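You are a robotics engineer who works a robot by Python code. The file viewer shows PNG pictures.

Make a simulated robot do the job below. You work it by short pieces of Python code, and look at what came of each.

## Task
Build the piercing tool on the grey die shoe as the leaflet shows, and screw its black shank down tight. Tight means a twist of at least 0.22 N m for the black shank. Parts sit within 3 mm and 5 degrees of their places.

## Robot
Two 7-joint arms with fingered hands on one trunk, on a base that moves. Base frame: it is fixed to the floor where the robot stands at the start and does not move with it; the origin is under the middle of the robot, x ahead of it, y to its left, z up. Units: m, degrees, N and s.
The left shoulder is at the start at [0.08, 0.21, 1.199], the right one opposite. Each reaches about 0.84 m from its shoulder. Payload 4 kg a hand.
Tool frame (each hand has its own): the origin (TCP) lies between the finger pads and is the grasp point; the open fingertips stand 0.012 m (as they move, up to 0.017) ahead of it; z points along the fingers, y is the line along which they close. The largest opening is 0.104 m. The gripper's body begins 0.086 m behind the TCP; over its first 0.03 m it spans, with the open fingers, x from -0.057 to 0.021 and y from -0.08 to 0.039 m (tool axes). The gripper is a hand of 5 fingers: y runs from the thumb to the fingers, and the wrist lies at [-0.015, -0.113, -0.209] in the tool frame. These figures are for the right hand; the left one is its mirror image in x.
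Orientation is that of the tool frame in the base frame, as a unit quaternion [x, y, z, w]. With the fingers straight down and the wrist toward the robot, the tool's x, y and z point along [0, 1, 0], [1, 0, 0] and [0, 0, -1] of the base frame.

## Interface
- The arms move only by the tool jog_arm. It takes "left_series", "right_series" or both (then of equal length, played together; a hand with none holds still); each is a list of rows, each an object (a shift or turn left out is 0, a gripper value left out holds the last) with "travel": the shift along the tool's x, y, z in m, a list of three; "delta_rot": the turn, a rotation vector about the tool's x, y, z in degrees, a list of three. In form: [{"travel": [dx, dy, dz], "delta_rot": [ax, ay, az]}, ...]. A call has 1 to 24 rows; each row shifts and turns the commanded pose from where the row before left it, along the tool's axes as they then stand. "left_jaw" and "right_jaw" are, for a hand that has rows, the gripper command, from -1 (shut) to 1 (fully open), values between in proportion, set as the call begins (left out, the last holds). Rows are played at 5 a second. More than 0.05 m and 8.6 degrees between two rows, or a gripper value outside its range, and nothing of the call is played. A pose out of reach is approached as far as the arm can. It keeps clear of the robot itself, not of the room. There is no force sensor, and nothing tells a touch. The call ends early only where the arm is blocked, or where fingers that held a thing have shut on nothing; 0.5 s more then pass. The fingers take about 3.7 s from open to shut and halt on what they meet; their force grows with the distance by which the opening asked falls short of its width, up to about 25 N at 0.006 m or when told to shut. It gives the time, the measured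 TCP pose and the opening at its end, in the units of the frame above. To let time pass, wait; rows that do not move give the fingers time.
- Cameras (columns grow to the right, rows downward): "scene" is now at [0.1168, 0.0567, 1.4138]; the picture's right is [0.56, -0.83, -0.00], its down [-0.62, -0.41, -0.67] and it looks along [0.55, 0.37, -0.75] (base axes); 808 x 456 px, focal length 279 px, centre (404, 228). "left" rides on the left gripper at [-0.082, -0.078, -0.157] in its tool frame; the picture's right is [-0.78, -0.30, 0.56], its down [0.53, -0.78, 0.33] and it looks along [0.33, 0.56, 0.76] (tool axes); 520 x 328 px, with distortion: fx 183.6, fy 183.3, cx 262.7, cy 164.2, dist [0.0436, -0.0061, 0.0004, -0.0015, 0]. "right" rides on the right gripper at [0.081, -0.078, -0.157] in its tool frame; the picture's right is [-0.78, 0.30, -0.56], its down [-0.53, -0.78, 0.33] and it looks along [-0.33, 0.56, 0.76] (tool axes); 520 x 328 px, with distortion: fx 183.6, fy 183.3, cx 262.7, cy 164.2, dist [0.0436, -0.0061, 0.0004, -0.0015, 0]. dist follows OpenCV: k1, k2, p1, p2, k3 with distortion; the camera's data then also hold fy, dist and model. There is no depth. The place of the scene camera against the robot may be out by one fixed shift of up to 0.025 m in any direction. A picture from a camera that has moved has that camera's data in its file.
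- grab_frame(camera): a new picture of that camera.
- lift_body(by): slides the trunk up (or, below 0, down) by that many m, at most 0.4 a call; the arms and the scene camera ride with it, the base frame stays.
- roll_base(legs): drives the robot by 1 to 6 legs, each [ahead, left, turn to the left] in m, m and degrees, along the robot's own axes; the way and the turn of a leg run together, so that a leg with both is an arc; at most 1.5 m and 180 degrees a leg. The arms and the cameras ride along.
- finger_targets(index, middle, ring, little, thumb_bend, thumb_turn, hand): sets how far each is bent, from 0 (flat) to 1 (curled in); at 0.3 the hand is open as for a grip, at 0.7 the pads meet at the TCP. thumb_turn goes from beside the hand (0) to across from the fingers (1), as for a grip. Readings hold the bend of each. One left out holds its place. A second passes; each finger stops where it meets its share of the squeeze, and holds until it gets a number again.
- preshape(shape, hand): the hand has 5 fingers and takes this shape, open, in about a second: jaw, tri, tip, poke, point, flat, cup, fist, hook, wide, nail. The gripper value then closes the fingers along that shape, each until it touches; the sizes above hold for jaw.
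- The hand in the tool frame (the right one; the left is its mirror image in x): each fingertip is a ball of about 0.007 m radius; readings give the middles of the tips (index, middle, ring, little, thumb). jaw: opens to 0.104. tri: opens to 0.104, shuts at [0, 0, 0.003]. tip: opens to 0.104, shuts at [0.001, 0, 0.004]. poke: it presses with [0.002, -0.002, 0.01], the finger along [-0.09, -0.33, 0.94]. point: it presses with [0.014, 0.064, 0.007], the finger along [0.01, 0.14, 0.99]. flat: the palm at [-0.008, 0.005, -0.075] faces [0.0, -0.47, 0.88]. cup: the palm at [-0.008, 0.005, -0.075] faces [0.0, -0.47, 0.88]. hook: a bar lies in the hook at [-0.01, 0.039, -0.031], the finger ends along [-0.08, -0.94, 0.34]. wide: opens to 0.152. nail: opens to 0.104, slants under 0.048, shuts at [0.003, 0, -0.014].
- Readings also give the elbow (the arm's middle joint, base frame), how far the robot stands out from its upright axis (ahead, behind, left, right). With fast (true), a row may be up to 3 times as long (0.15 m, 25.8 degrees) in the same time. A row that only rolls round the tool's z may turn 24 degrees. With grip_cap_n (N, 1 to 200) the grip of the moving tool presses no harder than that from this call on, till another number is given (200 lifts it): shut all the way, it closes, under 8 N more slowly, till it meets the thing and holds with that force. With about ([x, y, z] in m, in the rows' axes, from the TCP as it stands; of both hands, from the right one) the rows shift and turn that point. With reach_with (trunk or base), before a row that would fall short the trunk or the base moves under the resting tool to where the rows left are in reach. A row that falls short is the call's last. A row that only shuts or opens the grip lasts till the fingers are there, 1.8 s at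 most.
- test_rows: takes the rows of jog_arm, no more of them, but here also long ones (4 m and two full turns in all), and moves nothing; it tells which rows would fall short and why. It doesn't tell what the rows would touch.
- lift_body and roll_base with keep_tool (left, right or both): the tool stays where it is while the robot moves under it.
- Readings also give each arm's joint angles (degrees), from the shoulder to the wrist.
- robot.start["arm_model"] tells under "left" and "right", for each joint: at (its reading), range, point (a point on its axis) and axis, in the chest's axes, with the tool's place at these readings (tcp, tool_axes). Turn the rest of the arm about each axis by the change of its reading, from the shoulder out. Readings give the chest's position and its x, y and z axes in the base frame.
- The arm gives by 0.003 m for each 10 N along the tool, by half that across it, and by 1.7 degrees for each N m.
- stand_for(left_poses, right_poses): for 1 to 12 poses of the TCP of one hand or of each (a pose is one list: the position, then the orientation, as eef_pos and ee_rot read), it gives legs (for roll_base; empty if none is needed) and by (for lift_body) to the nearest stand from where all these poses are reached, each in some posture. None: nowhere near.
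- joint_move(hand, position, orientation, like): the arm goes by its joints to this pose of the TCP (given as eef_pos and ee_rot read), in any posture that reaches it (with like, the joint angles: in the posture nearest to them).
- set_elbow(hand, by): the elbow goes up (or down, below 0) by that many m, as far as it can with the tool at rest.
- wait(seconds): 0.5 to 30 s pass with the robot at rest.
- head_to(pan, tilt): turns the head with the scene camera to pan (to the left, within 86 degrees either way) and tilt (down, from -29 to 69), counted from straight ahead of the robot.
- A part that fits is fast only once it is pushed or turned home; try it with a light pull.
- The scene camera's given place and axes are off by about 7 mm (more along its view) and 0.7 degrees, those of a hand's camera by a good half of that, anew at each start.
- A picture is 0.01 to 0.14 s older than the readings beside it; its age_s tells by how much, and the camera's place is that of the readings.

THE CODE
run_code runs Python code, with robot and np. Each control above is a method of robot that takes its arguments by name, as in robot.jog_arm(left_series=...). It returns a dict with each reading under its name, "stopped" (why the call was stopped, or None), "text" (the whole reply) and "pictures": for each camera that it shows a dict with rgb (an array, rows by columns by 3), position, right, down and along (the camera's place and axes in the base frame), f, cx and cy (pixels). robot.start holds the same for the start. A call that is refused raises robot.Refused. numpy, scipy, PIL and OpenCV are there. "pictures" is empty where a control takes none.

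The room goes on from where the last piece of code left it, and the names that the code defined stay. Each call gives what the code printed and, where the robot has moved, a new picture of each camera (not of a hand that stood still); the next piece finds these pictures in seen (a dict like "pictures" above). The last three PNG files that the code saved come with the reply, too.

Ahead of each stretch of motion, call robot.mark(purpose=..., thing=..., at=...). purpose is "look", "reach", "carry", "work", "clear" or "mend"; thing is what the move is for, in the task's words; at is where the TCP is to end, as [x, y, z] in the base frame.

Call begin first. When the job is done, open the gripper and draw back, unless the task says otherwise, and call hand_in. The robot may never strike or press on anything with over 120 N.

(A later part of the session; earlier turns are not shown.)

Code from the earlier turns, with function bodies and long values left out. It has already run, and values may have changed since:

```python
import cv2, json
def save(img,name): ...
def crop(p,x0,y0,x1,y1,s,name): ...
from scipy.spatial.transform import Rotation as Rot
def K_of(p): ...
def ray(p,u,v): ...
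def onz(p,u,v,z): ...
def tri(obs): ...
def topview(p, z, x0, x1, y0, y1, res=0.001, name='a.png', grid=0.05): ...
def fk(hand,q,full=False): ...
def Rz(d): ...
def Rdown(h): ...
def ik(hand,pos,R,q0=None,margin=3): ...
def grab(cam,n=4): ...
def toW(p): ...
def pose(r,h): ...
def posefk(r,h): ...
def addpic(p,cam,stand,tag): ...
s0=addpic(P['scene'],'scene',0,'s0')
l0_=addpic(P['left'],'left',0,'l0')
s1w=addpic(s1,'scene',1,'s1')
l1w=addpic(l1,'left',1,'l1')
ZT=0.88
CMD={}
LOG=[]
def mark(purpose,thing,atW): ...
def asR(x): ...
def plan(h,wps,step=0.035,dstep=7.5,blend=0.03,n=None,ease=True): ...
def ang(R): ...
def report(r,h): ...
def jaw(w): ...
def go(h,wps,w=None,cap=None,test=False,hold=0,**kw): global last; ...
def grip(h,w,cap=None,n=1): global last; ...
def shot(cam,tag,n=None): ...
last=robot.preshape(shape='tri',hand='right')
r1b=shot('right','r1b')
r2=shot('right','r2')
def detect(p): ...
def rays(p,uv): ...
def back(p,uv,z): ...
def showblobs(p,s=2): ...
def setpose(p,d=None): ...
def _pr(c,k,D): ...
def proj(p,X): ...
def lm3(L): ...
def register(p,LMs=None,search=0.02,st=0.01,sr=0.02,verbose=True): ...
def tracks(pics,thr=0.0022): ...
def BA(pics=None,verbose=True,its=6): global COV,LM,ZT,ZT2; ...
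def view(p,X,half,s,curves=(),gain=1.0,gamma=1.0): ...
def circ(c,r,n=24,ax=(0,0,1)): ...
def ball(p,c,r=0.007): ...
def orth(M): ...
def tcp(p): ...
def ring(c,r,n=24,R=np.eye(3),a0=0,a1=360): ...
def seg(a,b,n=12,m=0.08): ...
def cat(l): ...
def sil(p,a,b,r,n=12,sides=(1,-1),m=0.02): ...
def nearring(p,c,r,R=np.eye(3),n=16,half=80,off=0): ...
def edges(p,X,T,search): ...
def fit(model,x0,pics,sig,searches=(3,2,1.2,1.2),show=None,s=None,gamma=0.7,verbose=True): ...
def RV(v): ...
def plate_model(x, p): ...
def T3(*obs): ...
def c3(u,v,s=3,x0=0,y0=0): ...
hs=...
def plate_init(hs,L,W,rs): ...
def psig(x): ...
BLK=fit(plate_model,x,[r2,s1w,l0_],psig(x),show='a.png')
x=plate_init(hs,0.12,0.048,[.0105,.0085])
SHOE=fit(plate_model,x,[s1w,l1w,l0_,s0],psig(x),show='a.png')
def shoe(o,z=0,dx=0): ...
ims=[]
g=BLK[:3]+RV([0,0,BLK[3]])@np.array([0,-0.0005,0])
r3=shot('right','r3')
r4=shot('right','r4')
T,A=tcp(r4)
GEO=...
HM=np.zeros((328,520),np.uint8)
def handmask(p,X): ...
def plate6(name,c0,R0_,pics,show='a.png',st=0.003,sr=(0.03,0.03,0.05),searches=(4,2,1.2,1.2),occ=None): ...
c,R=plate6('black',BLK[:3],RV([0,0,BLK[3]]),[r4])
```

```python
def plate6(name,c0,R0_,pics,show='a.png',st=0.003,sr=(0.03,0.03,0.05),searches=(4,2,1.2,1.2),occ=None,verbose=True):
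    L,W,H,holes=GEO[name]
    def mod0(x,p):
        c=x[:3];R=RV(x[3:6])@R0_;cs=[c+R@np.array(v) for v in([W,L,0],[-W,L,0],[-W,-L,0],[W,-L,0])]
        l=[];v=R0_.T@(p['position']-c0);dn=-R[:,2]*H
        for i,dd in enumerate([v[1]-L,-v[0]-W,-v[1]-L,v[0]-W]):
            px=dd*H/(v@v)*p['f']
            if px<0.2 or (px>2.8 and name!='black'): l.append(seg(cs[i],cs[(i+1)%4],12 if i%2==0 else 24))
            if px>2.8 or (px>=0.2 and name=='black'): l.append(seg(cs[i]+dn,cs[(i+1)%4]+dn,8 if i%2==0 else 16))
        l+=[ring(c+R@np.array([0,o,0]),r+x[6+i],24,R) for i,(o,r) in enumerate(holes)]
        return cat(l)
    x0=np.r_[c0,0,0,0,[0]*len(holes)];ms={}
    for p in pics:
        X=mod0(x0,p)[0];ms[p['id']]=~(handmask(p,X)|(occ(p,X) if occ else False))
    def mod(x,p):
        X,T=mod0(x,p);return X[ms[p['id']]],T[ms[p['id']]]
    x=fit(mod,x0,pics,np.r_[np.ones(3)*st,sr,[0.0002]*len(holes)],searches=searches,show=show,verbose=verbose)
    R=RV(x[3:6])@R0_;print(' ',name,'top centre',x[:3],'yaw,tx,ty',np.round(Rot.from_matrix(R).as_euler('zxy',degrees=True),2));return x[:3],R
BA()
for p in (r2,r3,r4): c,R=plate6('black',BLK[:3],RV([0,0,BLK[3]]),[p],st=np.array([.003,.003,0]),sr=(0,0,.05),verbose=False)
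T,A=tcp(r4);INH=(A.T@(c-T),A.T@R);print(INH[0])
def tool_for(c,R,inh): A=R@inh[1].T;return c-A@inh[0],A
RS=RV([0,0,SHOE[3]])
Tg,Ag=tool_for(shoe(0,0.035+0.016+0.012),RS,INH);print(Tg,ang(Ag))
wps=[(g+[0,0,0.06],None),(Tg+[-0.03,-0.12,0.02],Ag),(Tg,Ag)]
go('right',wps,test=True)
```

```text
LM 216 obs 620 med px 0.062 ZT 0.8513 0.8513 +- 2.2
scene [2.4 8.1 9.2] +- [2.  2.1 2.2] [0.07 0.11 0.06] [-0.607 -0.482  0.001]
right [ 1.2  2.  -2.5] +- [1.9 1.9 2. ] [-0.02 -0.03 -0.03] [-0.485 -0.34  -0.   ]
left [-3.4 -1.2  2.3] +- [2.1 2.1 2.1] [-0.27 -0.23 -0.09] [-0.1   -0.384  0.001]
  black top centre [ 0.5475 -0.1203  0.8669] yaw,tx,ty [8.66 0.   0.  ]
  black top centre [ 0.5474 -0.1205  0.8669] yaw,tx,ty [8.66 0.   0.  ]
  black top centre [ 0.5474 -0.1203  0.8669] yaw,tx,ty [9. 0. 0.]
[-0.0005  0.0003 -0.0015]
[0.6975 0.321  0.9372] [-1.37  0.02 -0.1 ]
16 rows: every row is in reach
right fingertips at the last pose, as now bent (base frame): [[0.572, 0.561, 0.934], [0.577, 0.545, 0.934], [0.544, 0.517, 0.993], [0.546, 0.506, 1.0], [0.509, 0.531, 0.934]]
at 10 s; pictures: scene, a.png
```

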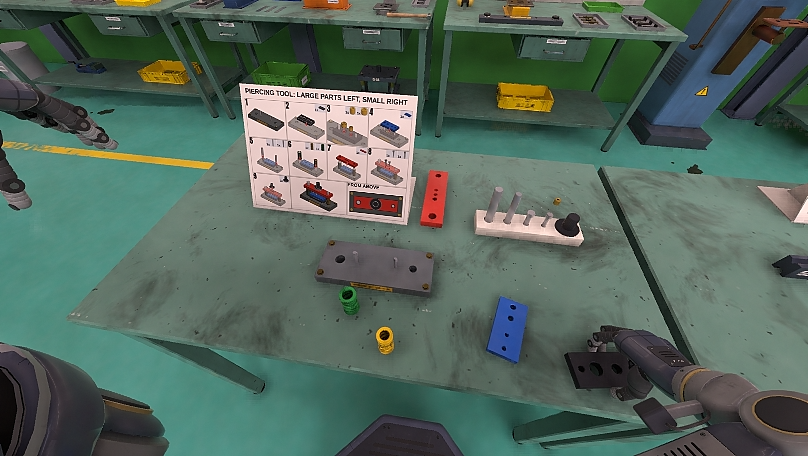

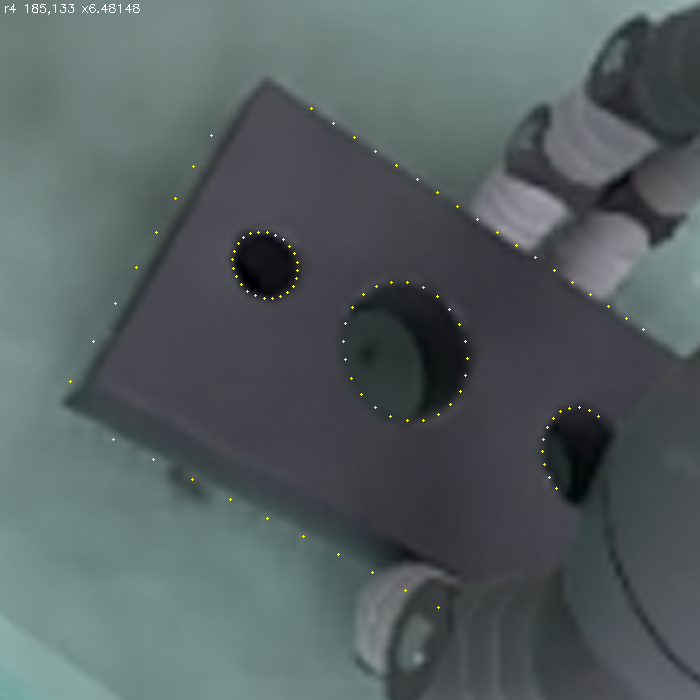

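```python
def holes_model(name):
    def m(x,p):
        R=RV([0,0,x[3]]);l=[ring(x[:3]+R@np.array([0,o,0]),r+x[4+i],24) for i,(o,r) in enumerate(GEO[name][3])]
        X,T=cat(l)
        if ('hm',name) not in p: p['hm',name]=~handmask(p,X)
        return X[p['hm',name]],T[p['hm',name]]
    return m
x=fit(holes_model('black'),np.r_[BLK[:4],0,0,0,0],[r2,r3,s1w,l0_,s0],[.003]*3+[.03]+[.0005]*4)
x=fit(holes_model('black'),np.r_[BLK[:4],0,0,0,0],[r2,r3],[.003]*3+[.03]+[.0005]*4)
def boxc(c,R,L,W,H):
    cs=[c+R@np.array(v) for v in([W,L,0],[-W,L,0],[-W,-L,0],[W,-L,0])]
    return [seg(cs[i]-R[:,2]*h,cs[(i+1)%4]-R[:,2]*h,20,0)[0] for i in range(4) for h in (0,H)]
cv_=boxc(x[:3],RV([0,0,x[3]]),.058,.028,.016)
save(np.hstack([view(r3,x[:3]+[0,.035,0],40,9,cv_,gamma=.6),view(r3,x[:3]+[0,.035,0],40,9,gamma=.6)]),'a.png')
save(np.hstack([view(s1w,x[:3],48,7,cv_,gamma=.6),view(s0,x[:3],48,7,cv_,gamma=.6)]),'b.png')
```

```text
x [ 547.53 -120.4   866.54  153.     -0.04   -0.1    -0.07   -0.17] 
 sd [0.08 0.09 0.17 1.2  0.05 0.07 0.07 0.06] med px [0.19, 0.17, 0.1, 0.2, 0.17]
 x [ 547.59 -120.55  866.21  151.61    0.08    0.1     0.08   -0.15] 
 sd [0.21 0.12 0.41 1.87 0.07 0.12 0.09 0.12] med px [0.16, 0.18]
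at 10 s; pictures: a.png, b.png
```

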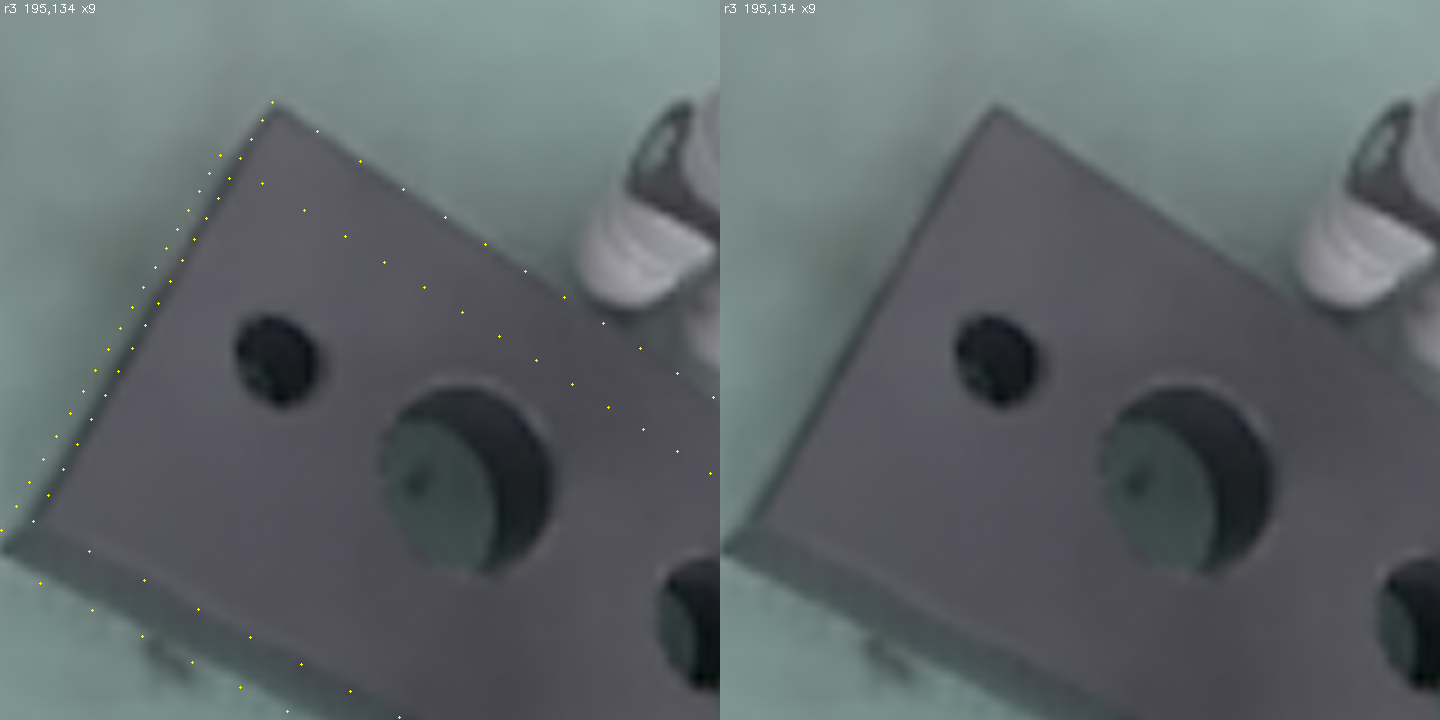

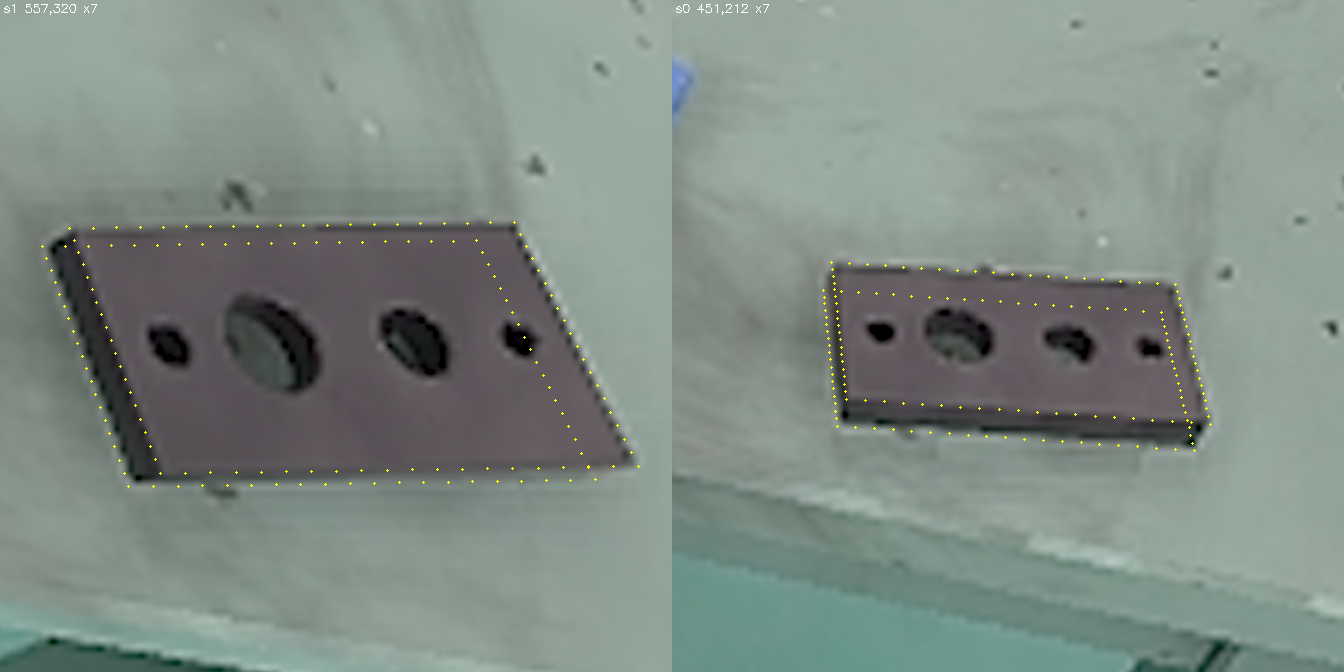

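```python
GEO['black']=(0.058,0.028,0.015,GEO['black'][3])
def plate6(name,c0,R0_,pics,show='a.png',st=0.003,sr=(0.03,0.03,0.05),searches=(4,2,1.2,1.2),occ=None,verbose=True):
    L,W,H,holes=GEO[name]
    def mod0(x,p):
        c=x[:3];R=RV(x[3:6])@R0_;cs=[c+R@np.array(v) for v in([W,L,0],[-W,L,0],[-W,-L,0],[W,-L,0])]
        l=[];v=R0_.T@(p['position']-c0)
        for i,dd in enumerate([v[1]-L,-v[0]-W,-v[1]-L,v[0]-W]):
            px=dd*H/(v@v)*p['f']
            if px<0.2 or (px>2.8 and name!='black'): l.append(seg(cs[i],cs[(i+1)%4],12 if i%2==0 else 24))
        l+=[ring(c+R@np.array([0,o,0]),r+x[6+i],24,R) for i,(o,r) in enumerate(holes)]
        return cat(l)
    x0=np.r_[c0,0,0,0,[0]*len(holes)];ms={}
    for p in pics:
        X=mod0(x0,p)[0];ms[p['id']]=~(handmask(p,X)|(occ(p,X) if occ else False))
    def mod(x,p):
        X,T=mod0(x,p);return X[ms[p['id']]],T[ms[p['id']]]
    x=fit(mod,x0,pics,np.r_[np.ones(3)*st,sr,[0.0002]*len(holes)],searches=searches,show=show,verbose=verbose)
    R=RV(x[3:6])@R0_;print(' ',name,'top centre',x[:3],'yaw,tx,ty',np.round(Rot.from_matrix(R).as_euler('zxy',degrees=True),2));return x[:3],R
BLK[:3]=[0.5475,-0.1204,0.8665]
c,R=plate6('black',BLK[:3],RV([0,0,BLK[3]]),[r4],st=np.array([.003,.003,0]),sr=(0,0,.05),verbose=False,show=None)
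T,A=tcp(r4);INH=(A.T@(c-T),A.T@R);print(INH[0])
SHOE=fit(plate_model,SHOE,[s1w,l1w,l0_,s0],psig(SHOE));RS=RV([0,0,SHOE[3]])
Tg,Ag=tool_for(shoe(0,0.035+0.015+0.014),RS,INH);print(Tg,ang(Ag))
mark('carry','black die plate',tool_for(shoe(0,0.015),RS,INH)[0])
go('right',[(g+[0,0,0.06],None),(Tg+[-0.03,-0.12,0.02],Ag),(Tg,Ag)],step=0.033)
r5=shot('right','r5');l5=shot('left','l5');s5=shot('scene','s5')
for p in (r5,l5,s5): register(p,search=0.006)
T,A=tcp(r5);print(T,ang(A))
c,R=plate6('black',T+A@INH[0],A@INH[1],[r5],st=np.array([.0005,.0005,.002]),sr=(.03,.02,.01));print(T+A@INH[0])
crop(r5,60,60,390,328,4,'b.png')
```

```text
black top centre [ 0.5476 -0.1204  0.8665] yaw,tx,ty [9.01 0.   0.  ]
[-0.0006  0.0004 -0.0012]
 x [697.61 320.38 876.08 -16.17 124.82  49.83  81.64  10.16 -81.89   8.21] 
 sd [0.13 0.12 0.18 1.16 0.12 0.09 0.18 0.1  0.24 0.15] med px [0.21, 0.1, 0.24, 0.09]
[0.6972 0.321  0.9389] [-1.38  0.02 -0.1 ]
right t 14.4 stop None pos [0.6974 0.3224 0.9409] -cmd mm [0.2 1.4 2. ] ang [-1.5   0.16 -0.03] w 0.0002 q [-18.5, 51.2, -51.0, 86.4, 4.7, -105.5, 66.0] elb [0.5435 0.0483 1.0041] chestz 1.1997
   ["right joints allow a turn about the tool's z of: [20.0, -180.0]"]
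r5 matched 20 / 45 med px 0.11 dt mm [ 0.4 -1.7  0.6] dr [-0.07 -0.01 -0.05]
l5 matched 30 / 36 med px 0.04 dt mm [-0.4  0.2 -0.4] dr [-0.02  0.06  0.  ]
s5 matched 145 / 253 med px 0.05 dt mm [ 0.   0.  -0.1] dr [ 0. -0. -0.]
[0.6982 0.3204 0.9402] [-1.47 -0.02  0.07]
 x [698.45 319.37 946.13  29.43 154.99   1.35  -0.02   0.17   2.27   0.  ] 
 sd [ 0.54  0.62  1.07 20.77 18.49  9.26  0.2   0.31  0.29  0.2 ] med px [0.54]
  black top centre [0.6985 0.3194 0.9461] yaw,tx,ty [-0.81  1.63  9.05]
[0.6986 0.3198 0.9413]
at 14 s; pictures: scene, right, a.png, b.png
```

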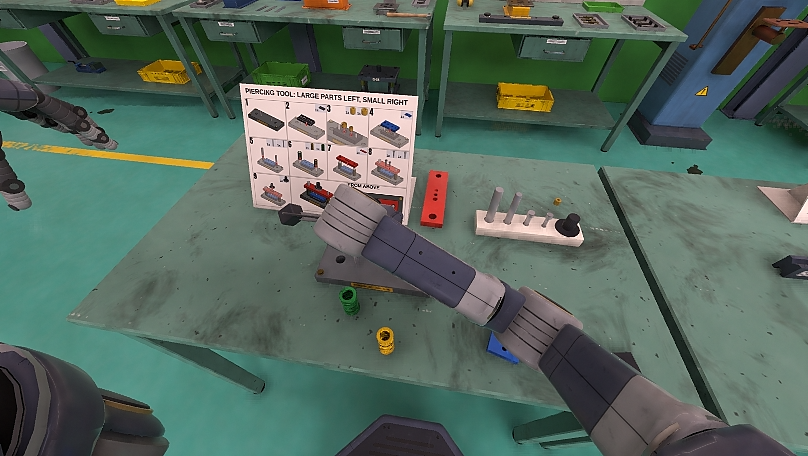

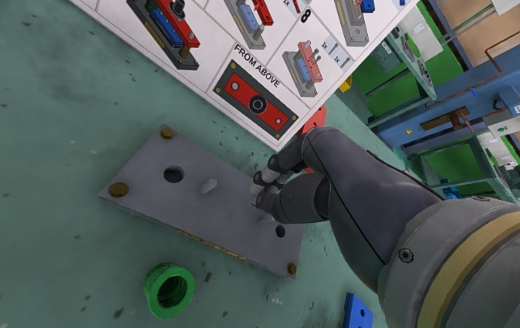

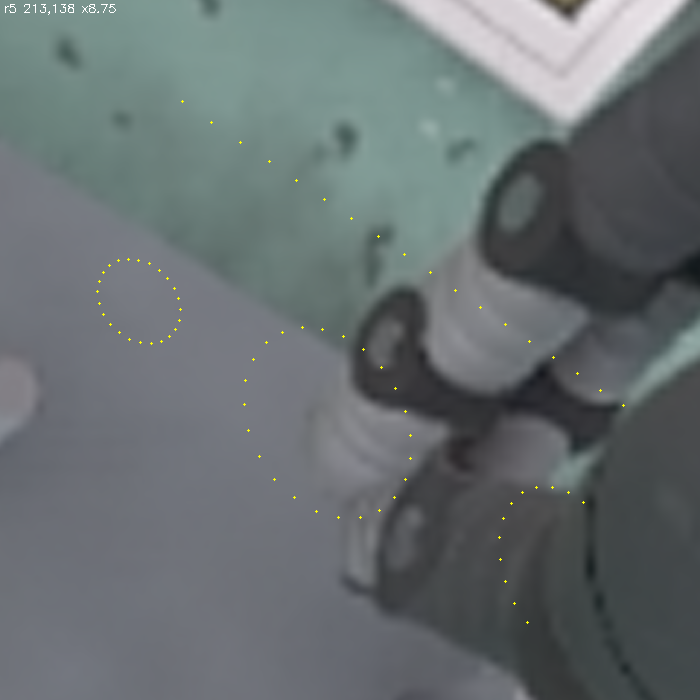

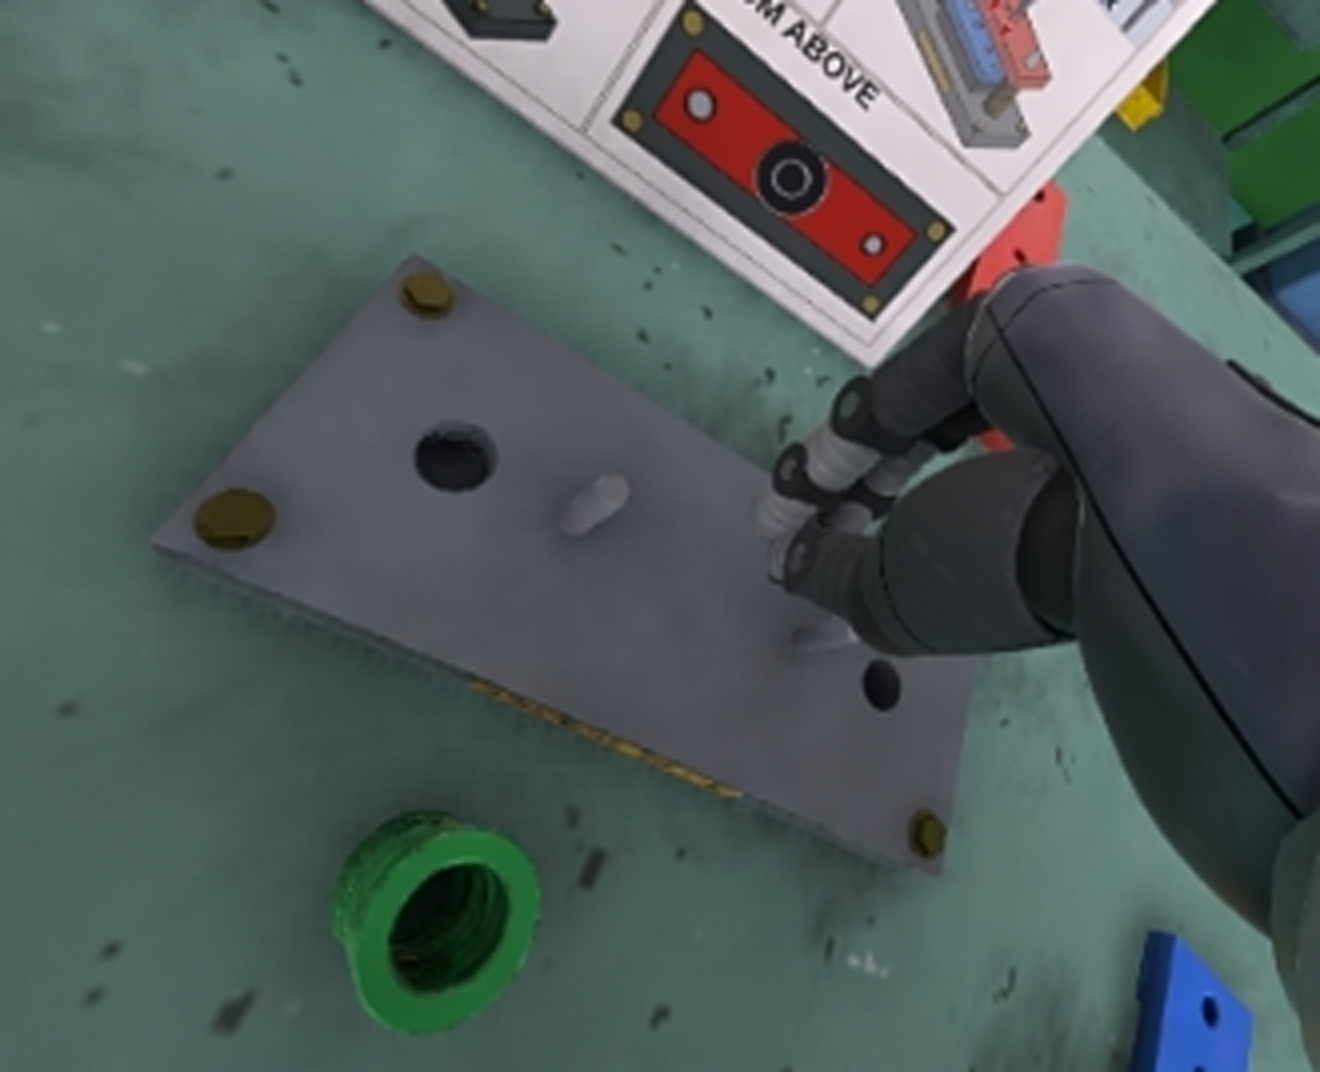

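```python
print(LOG[-2][2]['text']);print(LOG[-1][2]['text'])
save(np.hstack([view(s5,BLK[:3],48,7,gamma=.6),view(s1w,BLK[:3],48,7,gamma=.6)]),'a.png')
save(np.hstack([view(r4,BLK[:3],50,7,gamma=.6),view(l5,shoe(0.04,0.05),70,5,gamma=.8)]),'b.png')
```

```text
clock: 10.2
left_eef_pos: [0.324, 0.8401, 1.1752]
left_ee_rot: [0.571, 0.821, -0.002, -0.001]
left_grip_width: 0.1038
left_shape: jaw
left_bend: [0.3, 0.3, 0.3, 0.3, 0.3, 0.97]
left_fingertips: [[-0.0056, 0.0583, 0.0029], [0.0118, 0.0583, 0.0043], [0.0277, 0.06, -0.0002], [0.0431, 0.0579, -0.0191], [0.0, -0.0594, 0.0015]]
left_joint angles: [84.4, 77.8, -27.7, 96.4, 78.6, -115.2, -1.9]
left_elbow: [0.0797, 0.7771, 1.1196]
right_eef_pos: [0.5537, 0.0777, 0.8654]
right_ee_rot: [0.509, 0.861, 0.0, 0.001]
right_grip_width: 0.055
right_shape: tri
right_bend: [0.49, 0.49, 0.95, 0.96, 0.48, 1.0]
right_fingertips: [[0.0081, 0.0334, 0.0034], [-0.0093, 0.0338, 0.0032], [-0.0248, -0.0074, -0.055], [-0.0358, -0.0082, -0.0621], [-0.0008, -0.035, 0.0034]]
right_joint angles: [96.8, -12.5, -39.4, 129.5, 26.8, -102.8, -57.6]
right_elbow: [0.2751, 0.1786, 0.9066]
right joints allow a turn about the tool's z of: [110.0, -220.0]
trunk travel left (down, up): [-0.574, 0.266]
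robot x, y, heading: [0.1618, 0.2709, 20.3]
stands out: [0.428, 0.27, 0.559, 0.405]
chest position: [0.1616, 0.2755, 1.1989]
chest axes: [[0.938, 0.3466, -0.0017], [-0.3466, 0.938, -0.0011], [0.0012, 0.0016, 1.0]]
head pan, tilt: [8.1, 49.9]
clock: 14.4
left_eef_pos: [0.3237, 0.84, 1.1754]
left_ee_rot: [0.571, 0.821, -0.002, -0.001]
left_grip_width: 0.1038
left_shape: jaw
left_bend: [0.3, 0.3, 0.3, 0.3, 0.3, 0.97]
left_fingertips: [[-0.0056, 0.0583, 0.0029], [0.0118, 0.0583, 0.0043], [0.0277, 0.06, -0.0002], [0.0431, 0.0579, -0.0191], [0.0, -0.0594, 0.0015]]
left_joint angles: [84.4, 77.8, -27.6, 96.7, 78.7, -115.3, -1.7]
left_elbow: [0.0783, 0.7795, 1.1177]
right_eef_pos: [0.5422, 0.5443, 0.9409]
right_ee_rot: [0.582, 0.813, 0.001, -0.001]
right_grip_width: 0.0002
right_shape: tri
right_bend: [0.7, 0.7, 0.99, 1.0, 0.7, 1.0]
right_fingertips: [[0.0092, 0.0036, 0.0041], [-0.0074, 0.0072, 0.0045], [-0.025, -0.0059, -0.0606], [-0.036, -0.0073, -0.0674], [-0.0009, -0.0026, 0.0024]]
right_joint angles: [-18.5, 51.2, -51.0, 86.4, 4.7, -105.5, 66.0]
right_elbow: [0.493, 0.2339, 1.0041]
right joints allow a turn about the tool's z of: [20.0, -180.0]
trunk travel left (down, up): [-0.574, 0.266]
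robot x, y, heading: [0.1617, 0.2709, 20.3]
stands out: [0.5, 0.27, 0.56, 0.289]
chest position: [0.1617, 0.2777, 1.1997]
chest axes: [[0.938, 0.3465, -0.002], [-0.3465, 0.938, -0.0019], [0.0013, 0.0025, 1.0]]
head pan, tilt: [8.1, 49.9]
at 14 s; pictures: a.png, b.png
```

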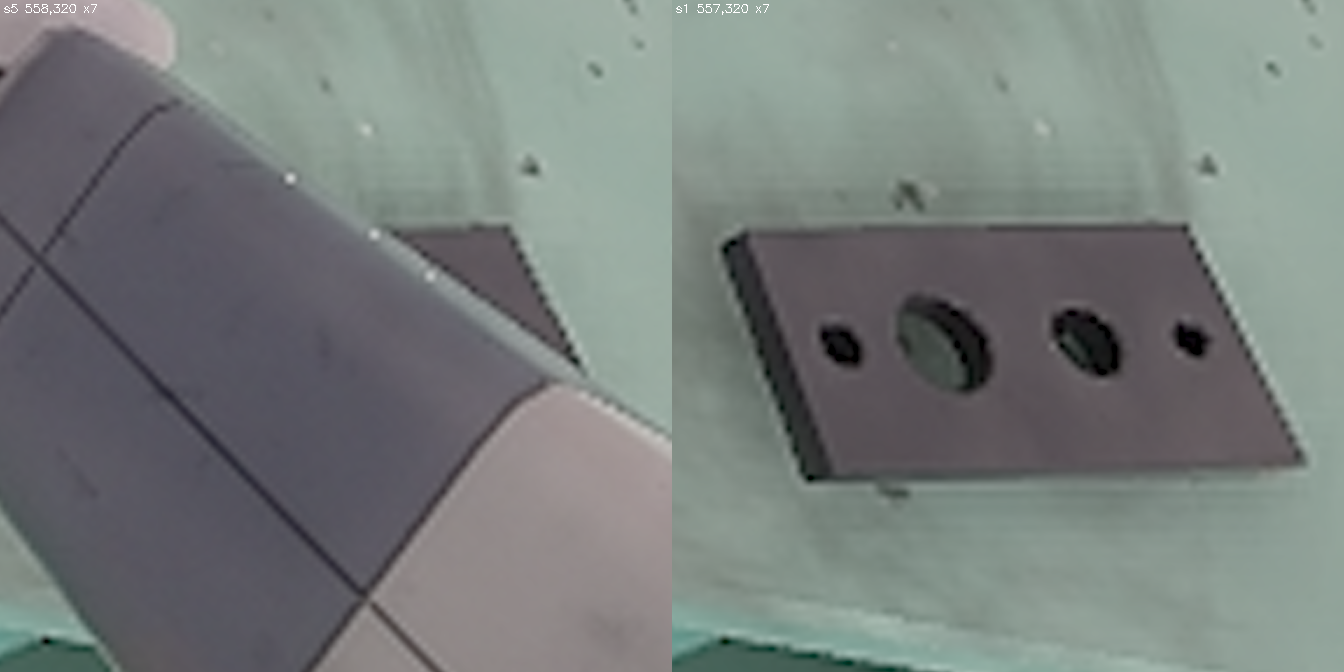

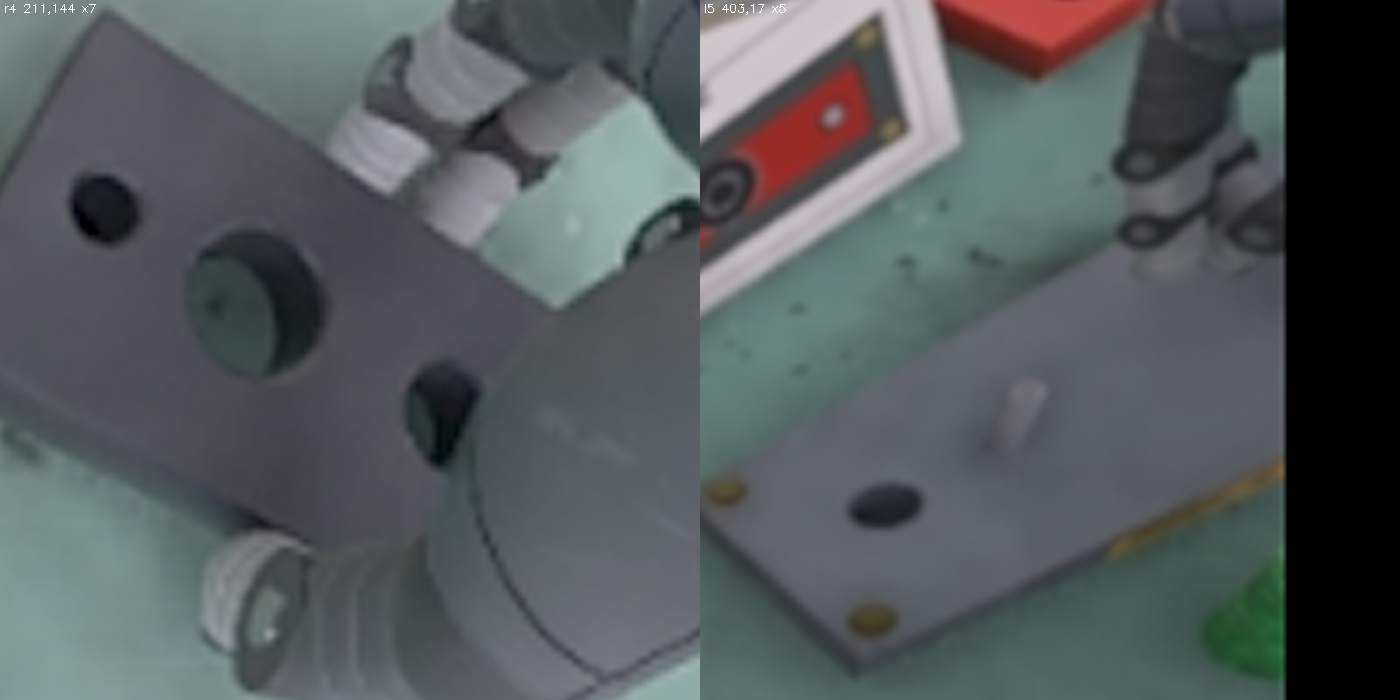

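```python
s5['use']=False
BA(verbose=0);BA(verbose=2)
def masked(model,x0,pics,occ=None):
    ms={}
    for p in pics:
        X=model(x0,p)[0];ms[p['id']]=~(handmask(p,X)|(occ(p,X) if occ else False))
    return lambda x,p:tuple(a[ms[p['id']]] for a in model(x,p))
pp=[r5,s1w,l1w,s0]
SHOE=fit(masked(plate_model,SHOE,pp),SHOE,pp,psig(SHOE),show='b.png')
fit(masked(plate_model,SHOE,[r5]),SHOE,[r5],psig(SHOE)*[1,1,0,1,1,1,1,1,1,1],show='b.png')
LF=[T3((s1w,*c3(*a,7,235,78)),(p,*c3(*b))) for a,p,b in [((28,38),l1w,(680,188)),((1278,128),l0_,(586,225)),((1203,1028),l0_,(815,416)),((128,902),l1w,(887,447))]]
def facev(p,c,W=1400,H=1000):
    u,v=np.meshgrid(np.linspace(0,1,W),np.linspace(0,1,H));u=u.reshape(-1,1);v=v.reshape(-1,1)
    X=(c[0]*(1-u)+c[1]*u)*(1-v)+(c[3]*(1-u)+c[2]*u)*v;uv=proj(p,X).reshape(H,W,2).astype(np.float32)
    return cv2.remap(p['rgb'],uv[...,0],uv[...,1],cv2.INTER_CUBIC)
save(facev(r5,LF),'a.png')
```

```text
LM 232 obs 705 med px 0.06 ZT 0.8505 0.8506 +- 2.2
scene [2.  7.3 9.4] +- [1.9 2.  2.2] [0.06 0.07 0.04] [-0.577 -0.544  0.   ]
right [ 1.5  1.3 -1.7] +- [1.8 1.8 1.9] [ 0.   -0.05 -0.05] [-0.482 -0.307 -0.   ]
left [-4.7 -0.6  2.7] +- [2.  1.9 2.1] [-0.3  -0.28 -0.12] [-0.148 -0.424  0.001]
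   s0 137 [-0.7 -0.6 -0.4] [-0.01 -0.03  0.  ]
   r0 57 [ 0.1 -0.3  0. ] [-0.07  0.01 -0.01]
   l0 31 [ 1.1 -1.   0.5] [ 0.03 -0.07  0.03]
   s1 202 [ 0.1  0.  -0. ] [ 0.  0. -0.]
   r1 73 [ 0.1  0.2 -0. ] [0.02 0.03 0.04]
   l1 37 [0.2 0.2 0.1] [-0.   -0.02  0.01]
   r2 60 [-0.3 -0.   0.4] [-0.03 -0.04  0.01]
   r3 21 [-0.1  0.3 -0.8] [0.06 0.01 0.01]
   r4 18 [ 0. -0. -0.] [-0.02  0.04 -0.  ]
   r5 34 [ 0.1 -0.5  0.5] [-0.03 -0.03 -0.04]
   l5 35 [-0.2  0.1 -0.1] [0.   0.03 0.  ]
 x [698.98 321.52 875.09 -14.48 124.91  49.83  81.9   10.44 -82.01   8.52] 
 sd [0.11 0.11 0.17 1.02 0.11 0.08 0.17 0.1  0.23 0.15] med px [0.2, 0.15, 0.18, 0.1]
 x [699.02 321.36 875.09 -14.71 124.92  49.83  82.04  10.64 -82.01   8.52] 
 sd [0.12 0.2  0.   1.65 0.2  0.1  0.28 0.12 4.   4.  ] med px [0.18]
[0.9944 0.6901 1.1164] [0.1 0.1]
[0.9894 0.2691 1.1155] [0.3 0.3]
[0.84   0.2707 0.8538] [0.2 0.2]
[0.8407 0.6879 0.8605] [0.4 0.4]
at 14 s; pictures: b.png, a.png
```

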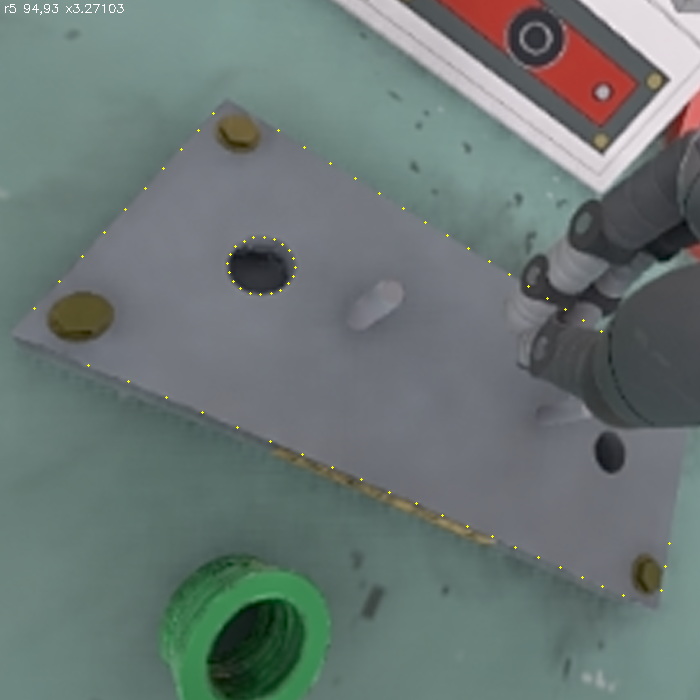

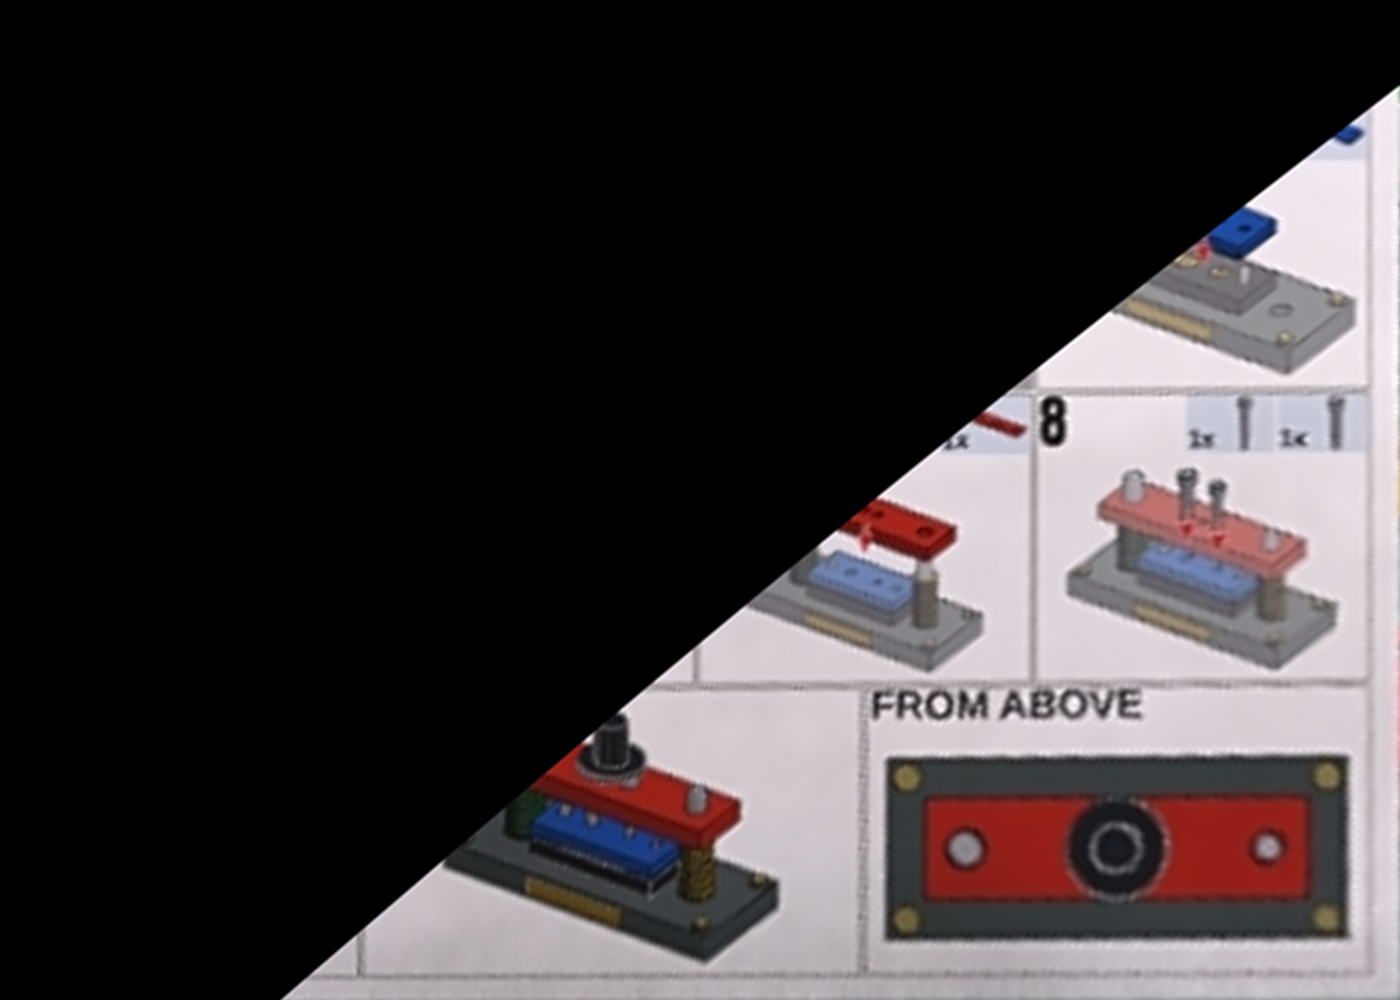

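```python
c,R=plate6('black',BLK[:3],RV([0,0,BLK[3]]),[r2,r3,s1w],sr=(0,0,.05),verbose=False,show=None);BLK[:3]=c
g=c+R@np.array([0,-0.0005,0]);g[2]=ZT+0.0115
mark('mend','black die plate',g)
p0=CMD['right'][0]
go('right',[(p0+[-0.04,-0.14,0.02],None),(g+[0,0,0.075],8.8),(g,None)],w=0.068,step=0.036)
r6=shot('right','r6');register(r6,search=0.006);T,A=tcp(r6);print(T,ang(A))
c,R=plate6('black',c,R,[r6],st=np.array([.003,.003,0]),sr=(0,0,.05),verbose=False);print(A.T@(c-T))
```

```text
black top centre [ 0.5487 -0.1202  0.8658] yaw,tx,ty [8.74 0.   0.  ]
right t 18.1 stop None pos [ 0.5463 -0.1212  0.8643] -cmd mm [-2.5 -0.5  2.3] ang [8.52 0.02 0.16] w 0.0667 q [97.9, -12.1, -40.6, 129.1, 26.5, -103.0, -57.6] elb [0.3222 0.0708 0.9098] chestz 1.199
   ["right joints allow a turn about the tool's z of: [110.0, -220.0]"]
r6 matched 20 / 24 med px 0.04 dt mm [-0.5  0.   0. ] dr [ 0.14 -0.04  0.04]
[ 0.5467 -0.1215  0.8641] [ 8.7  -0.02  0.21]
  black top centre [ 0.5481 -0.1203  0.8658] yaw,tx,ty [8.93 0.   0.  ]
[ 0.001   0.0015 -0.0017]
at 18 s; pictures: scene, right, a.png
```

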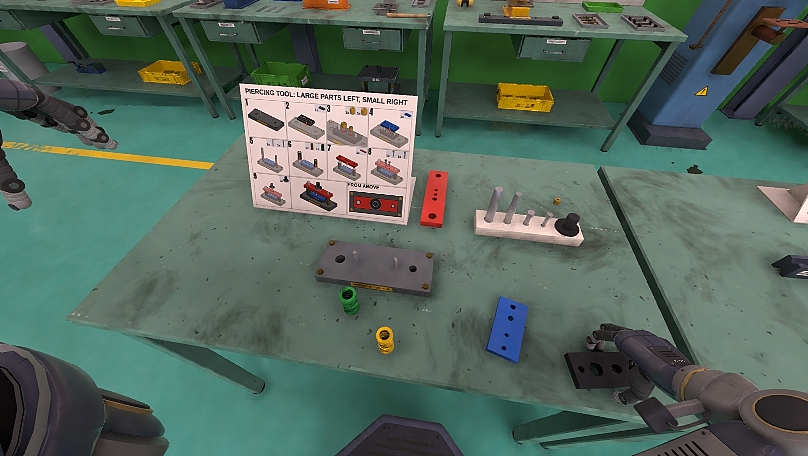

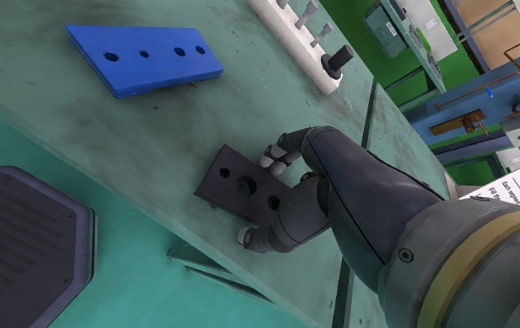

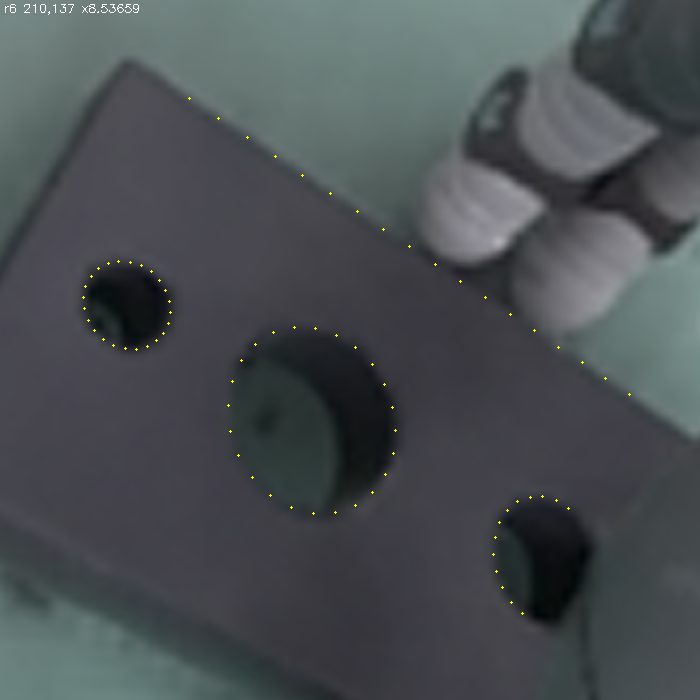

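```python
grip('right',0,n=5)
r7=shot('right','r7');register(r7,search=0.006)
for p in (r1b,r2,r3,r4,r5,r6,r7):
    T,A=tcp(p);print(p['tag'],np.round((T-p['cmd']['right'][0])*1000,1),ang(A)-ang(p['cmd']['right'][1]))
c,R=plate6('black',c,R,[r7],st=np.array([.003,.003,0]),sr=(0,0,.05),verbose=False);print(A.T@(c-T));INH=(A.T@(c-T),A.T@R)
```

```text
right t 20.8 stop None pos [ 0.5471 -0.1212  0.8647] -cmd mm [-1.7 -0.5  2.7] ang [ 8.52 -0.06  0.25] w 0.0451 q [97.9, -11.9, -40.9, 129.0, 26.4, -102.9, -57.3] elb [0.3205 0.0686 0.9092] chestz 1.199
   ["right joints allow a turn about the tool's z of: [110.0, -220.0]"]
  tips [[0.0075, 0.0325, 0.0038], [-0.0094, 0.0319, 0.0042], [-0.0247, -0.0045, -0.0646], [-0.0379, -0.0062, -0.0693], [-0.0007, -0.0333, 0.0034]] [0.51, 0.51, 1.0, 1.0, 0.55, 1.0]
r7 matched 22 / 23 med px 0.05 dt mm [-0.1 -0.1  0.5] dr [-0.01  0.03 -0.01]
r1b [-0.5 -0.4  0.3] [-0.09 -0.04  0.05]
r2 [-0.4  0.   0.7] [ 0.04  0.04 -0.03]
r3 [-1.1  1.   1.4] [-0.15  0.07  0.01]
r4 [-0.2  0.8  1. ] [-0.17  0.04 -0.08]
r5 [0.8 0.8 1.1] [-0.09  0.    0.14]
r6 [-2.1 -0.8  2.2] [-0.1  -0.02  0.21]
r7 [-1.5 -0.9  2.5] [-0.16 -0.09  0.23]
  black top centre [ 0.548  -0.1202  0.8658] yaw,tx,ty [8.73 0.   0.  ]
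[ 0.0013  0.0009 -0.0014]
at 21 s; pictures: scene, right, a.png
```

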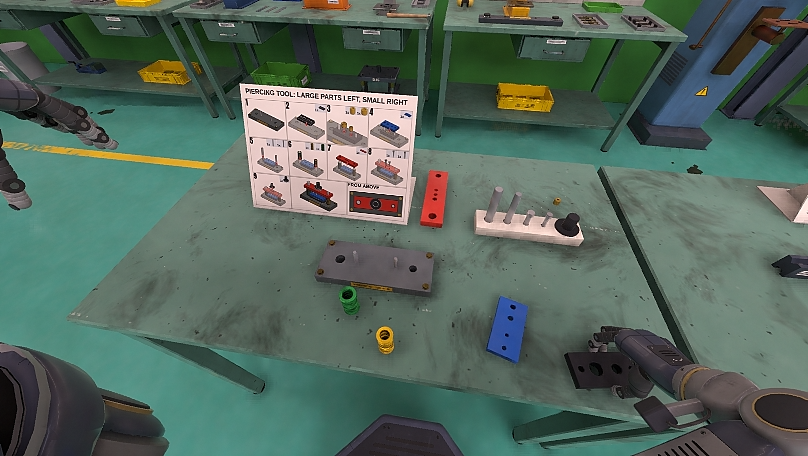

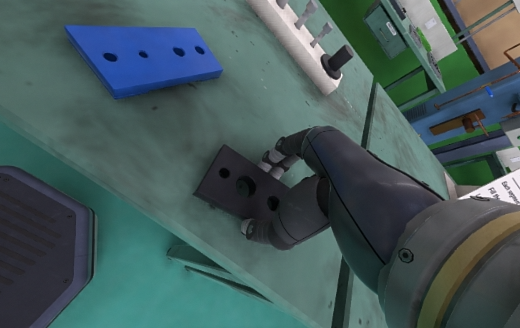

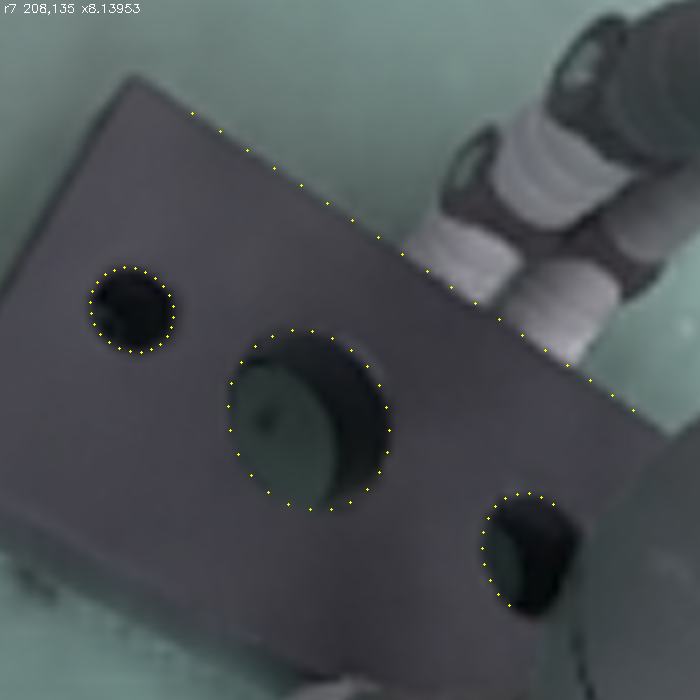

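```python
RS=RV([0,0,SHOE[3]])
mark('carry','black die plate',tool_for(shoe(0,0.015),RS,INH)[0])
go('right',[(CMD['right'][0]+[0,0,0.024],None)],step=0.01)
r8=shot('right','r8');register(r8,search=0.006);T,A=tcp(r8);print(T,ang(A),T-CMD['right'][0])
c,R=plate6('black',T+A@INH[0],A@INH[1],[r8],st=np.array([.0003,.0003,.002]),sr=(.03,.02,.01));print(T+A@INH[0])
```

```text
right t 22.0 stop stopped in row 4 (right hand): the held thing left the tool; the commanded pose is now the measured one pos [ 0.5477 -0.1217  0.8882] -cmd mm [-1.1 -1.   2.2] ang [ 8.62 -0.32  0.03] w 0.0208 q [89.2, -5.7, -35.5, 131.4, 30.2, -105.8, -49.2] elb [0.3124 0.0335 0.9025] chestz 1.1992
   ["right joints allow a turn about the tool's z of: [110.0, -220.0]", 'stopped in row 4 (right hand): the held thing left the tool; the commanded pose is now the measured one']
r8 matched 25 / 32 med px 0.07 dt mm [-0.3 -1.1 -0.7] dr [0.14 0.04 0.11]
[ 0.5487 -0.1221  0.8878] [ 8.68 -0.1   0.21] [-0.0001 -0.0014  0.0018]
 x [ 549.37 -120.61  888.77  -13.78    6.89    1.06    2.79   -3.13    0.88    0.  ] 
 sd [ 0.27  0.22  0.48 16.63 14.03  9.22  0.32  0.14  0.28  0.2 ] med px [0.21]
  black top centre [ 0.5494 -0.1206  0.8888] yaw,tx,ty [ 8.83 -0.81  0.38]
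[ 0.5493 -0.1206  0.8891]
at 23 s; pictures: scene, right, a.png
```

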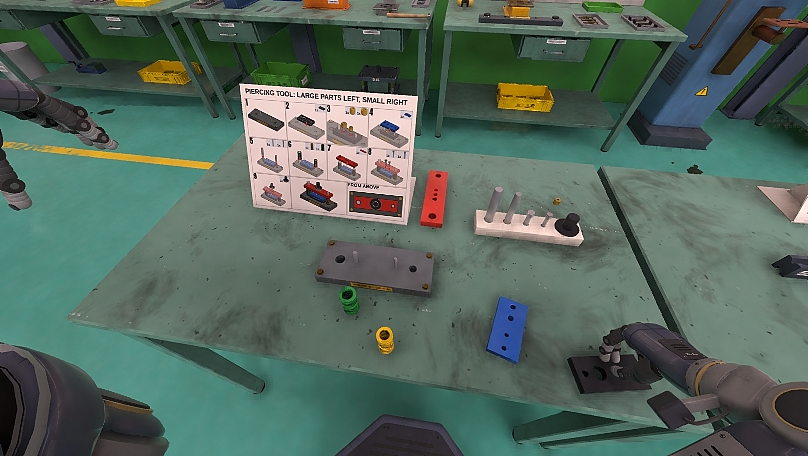

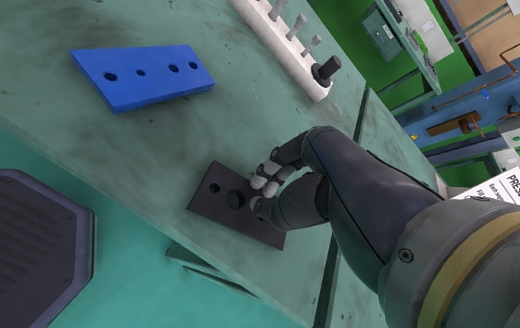

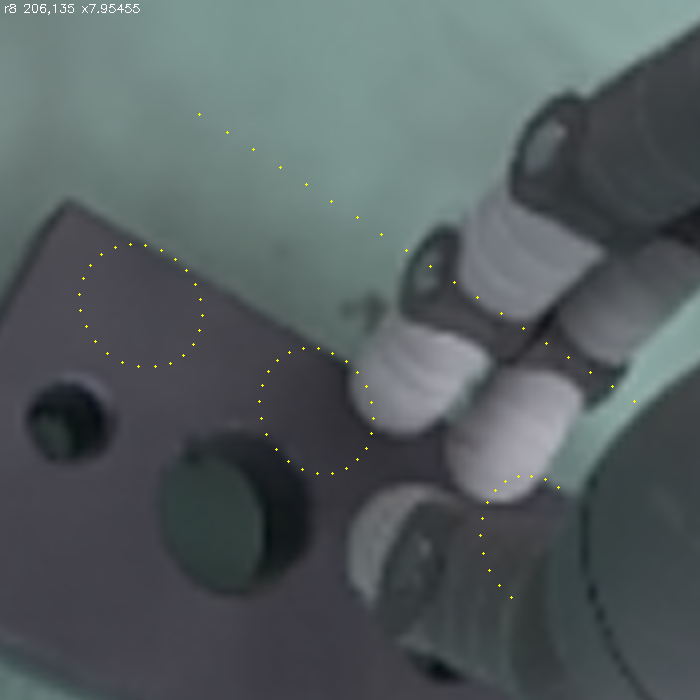

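```python
CMD['right']=[T-[0,0,0.0005],Rdown(8.7)]
s8=shot('scene','s8');register(s8,search=0.005);s8['use']=False
X=back(r8,[(214.2,187.6)],BLK[2])[0];c0=X-RV([0,0,BLK[3]])@[0,0.044,0];print(c0)
c,R=plate6('black',c0,RV([0,0,BLK[3]]),[r8],st=np.array([.003,.003,0]),sr=(0,0,.05),verbose=False,show='b.png')
save(np.hstack([view(r7,(270,190),(60,75),6,gamma=.6),view(r4,(270,190),(60,75),6,gamma=.6)]),'a.png')
save(np.hstack([view(s8,(640,360),(70,60),5,gamma=.6),view(s1w,(680,130),(70,60),5,gamma=.6)]),'c.png')
print(last['right_fingertips'],last['right_bend'])
```

```text
s8 matched 170 / 304 med px 0.06 dt mm [ 0.1  0.2 -0.1] dr [ 0. -0. -0.]
[ 0.5414 -0.1254  0.8658]
  black top centre [ 0.5427 -0.1251  0.8658] yaw,tx,ty [10.7  0.   0. ]
[[0.0071, 0.0115, 0.0008], [-0.0084, 0.0074, -0.0022], [-0.0247, -0.0045, -0.0646], [-0.0371, -0.0053, -0.0707], [0.0022, 0.0046, -0.006]] [0.7, 0.71, 1.0, 1.0, 0.82, 1.0]
at 23 s; pictures: b.png, a.png, c.png
```

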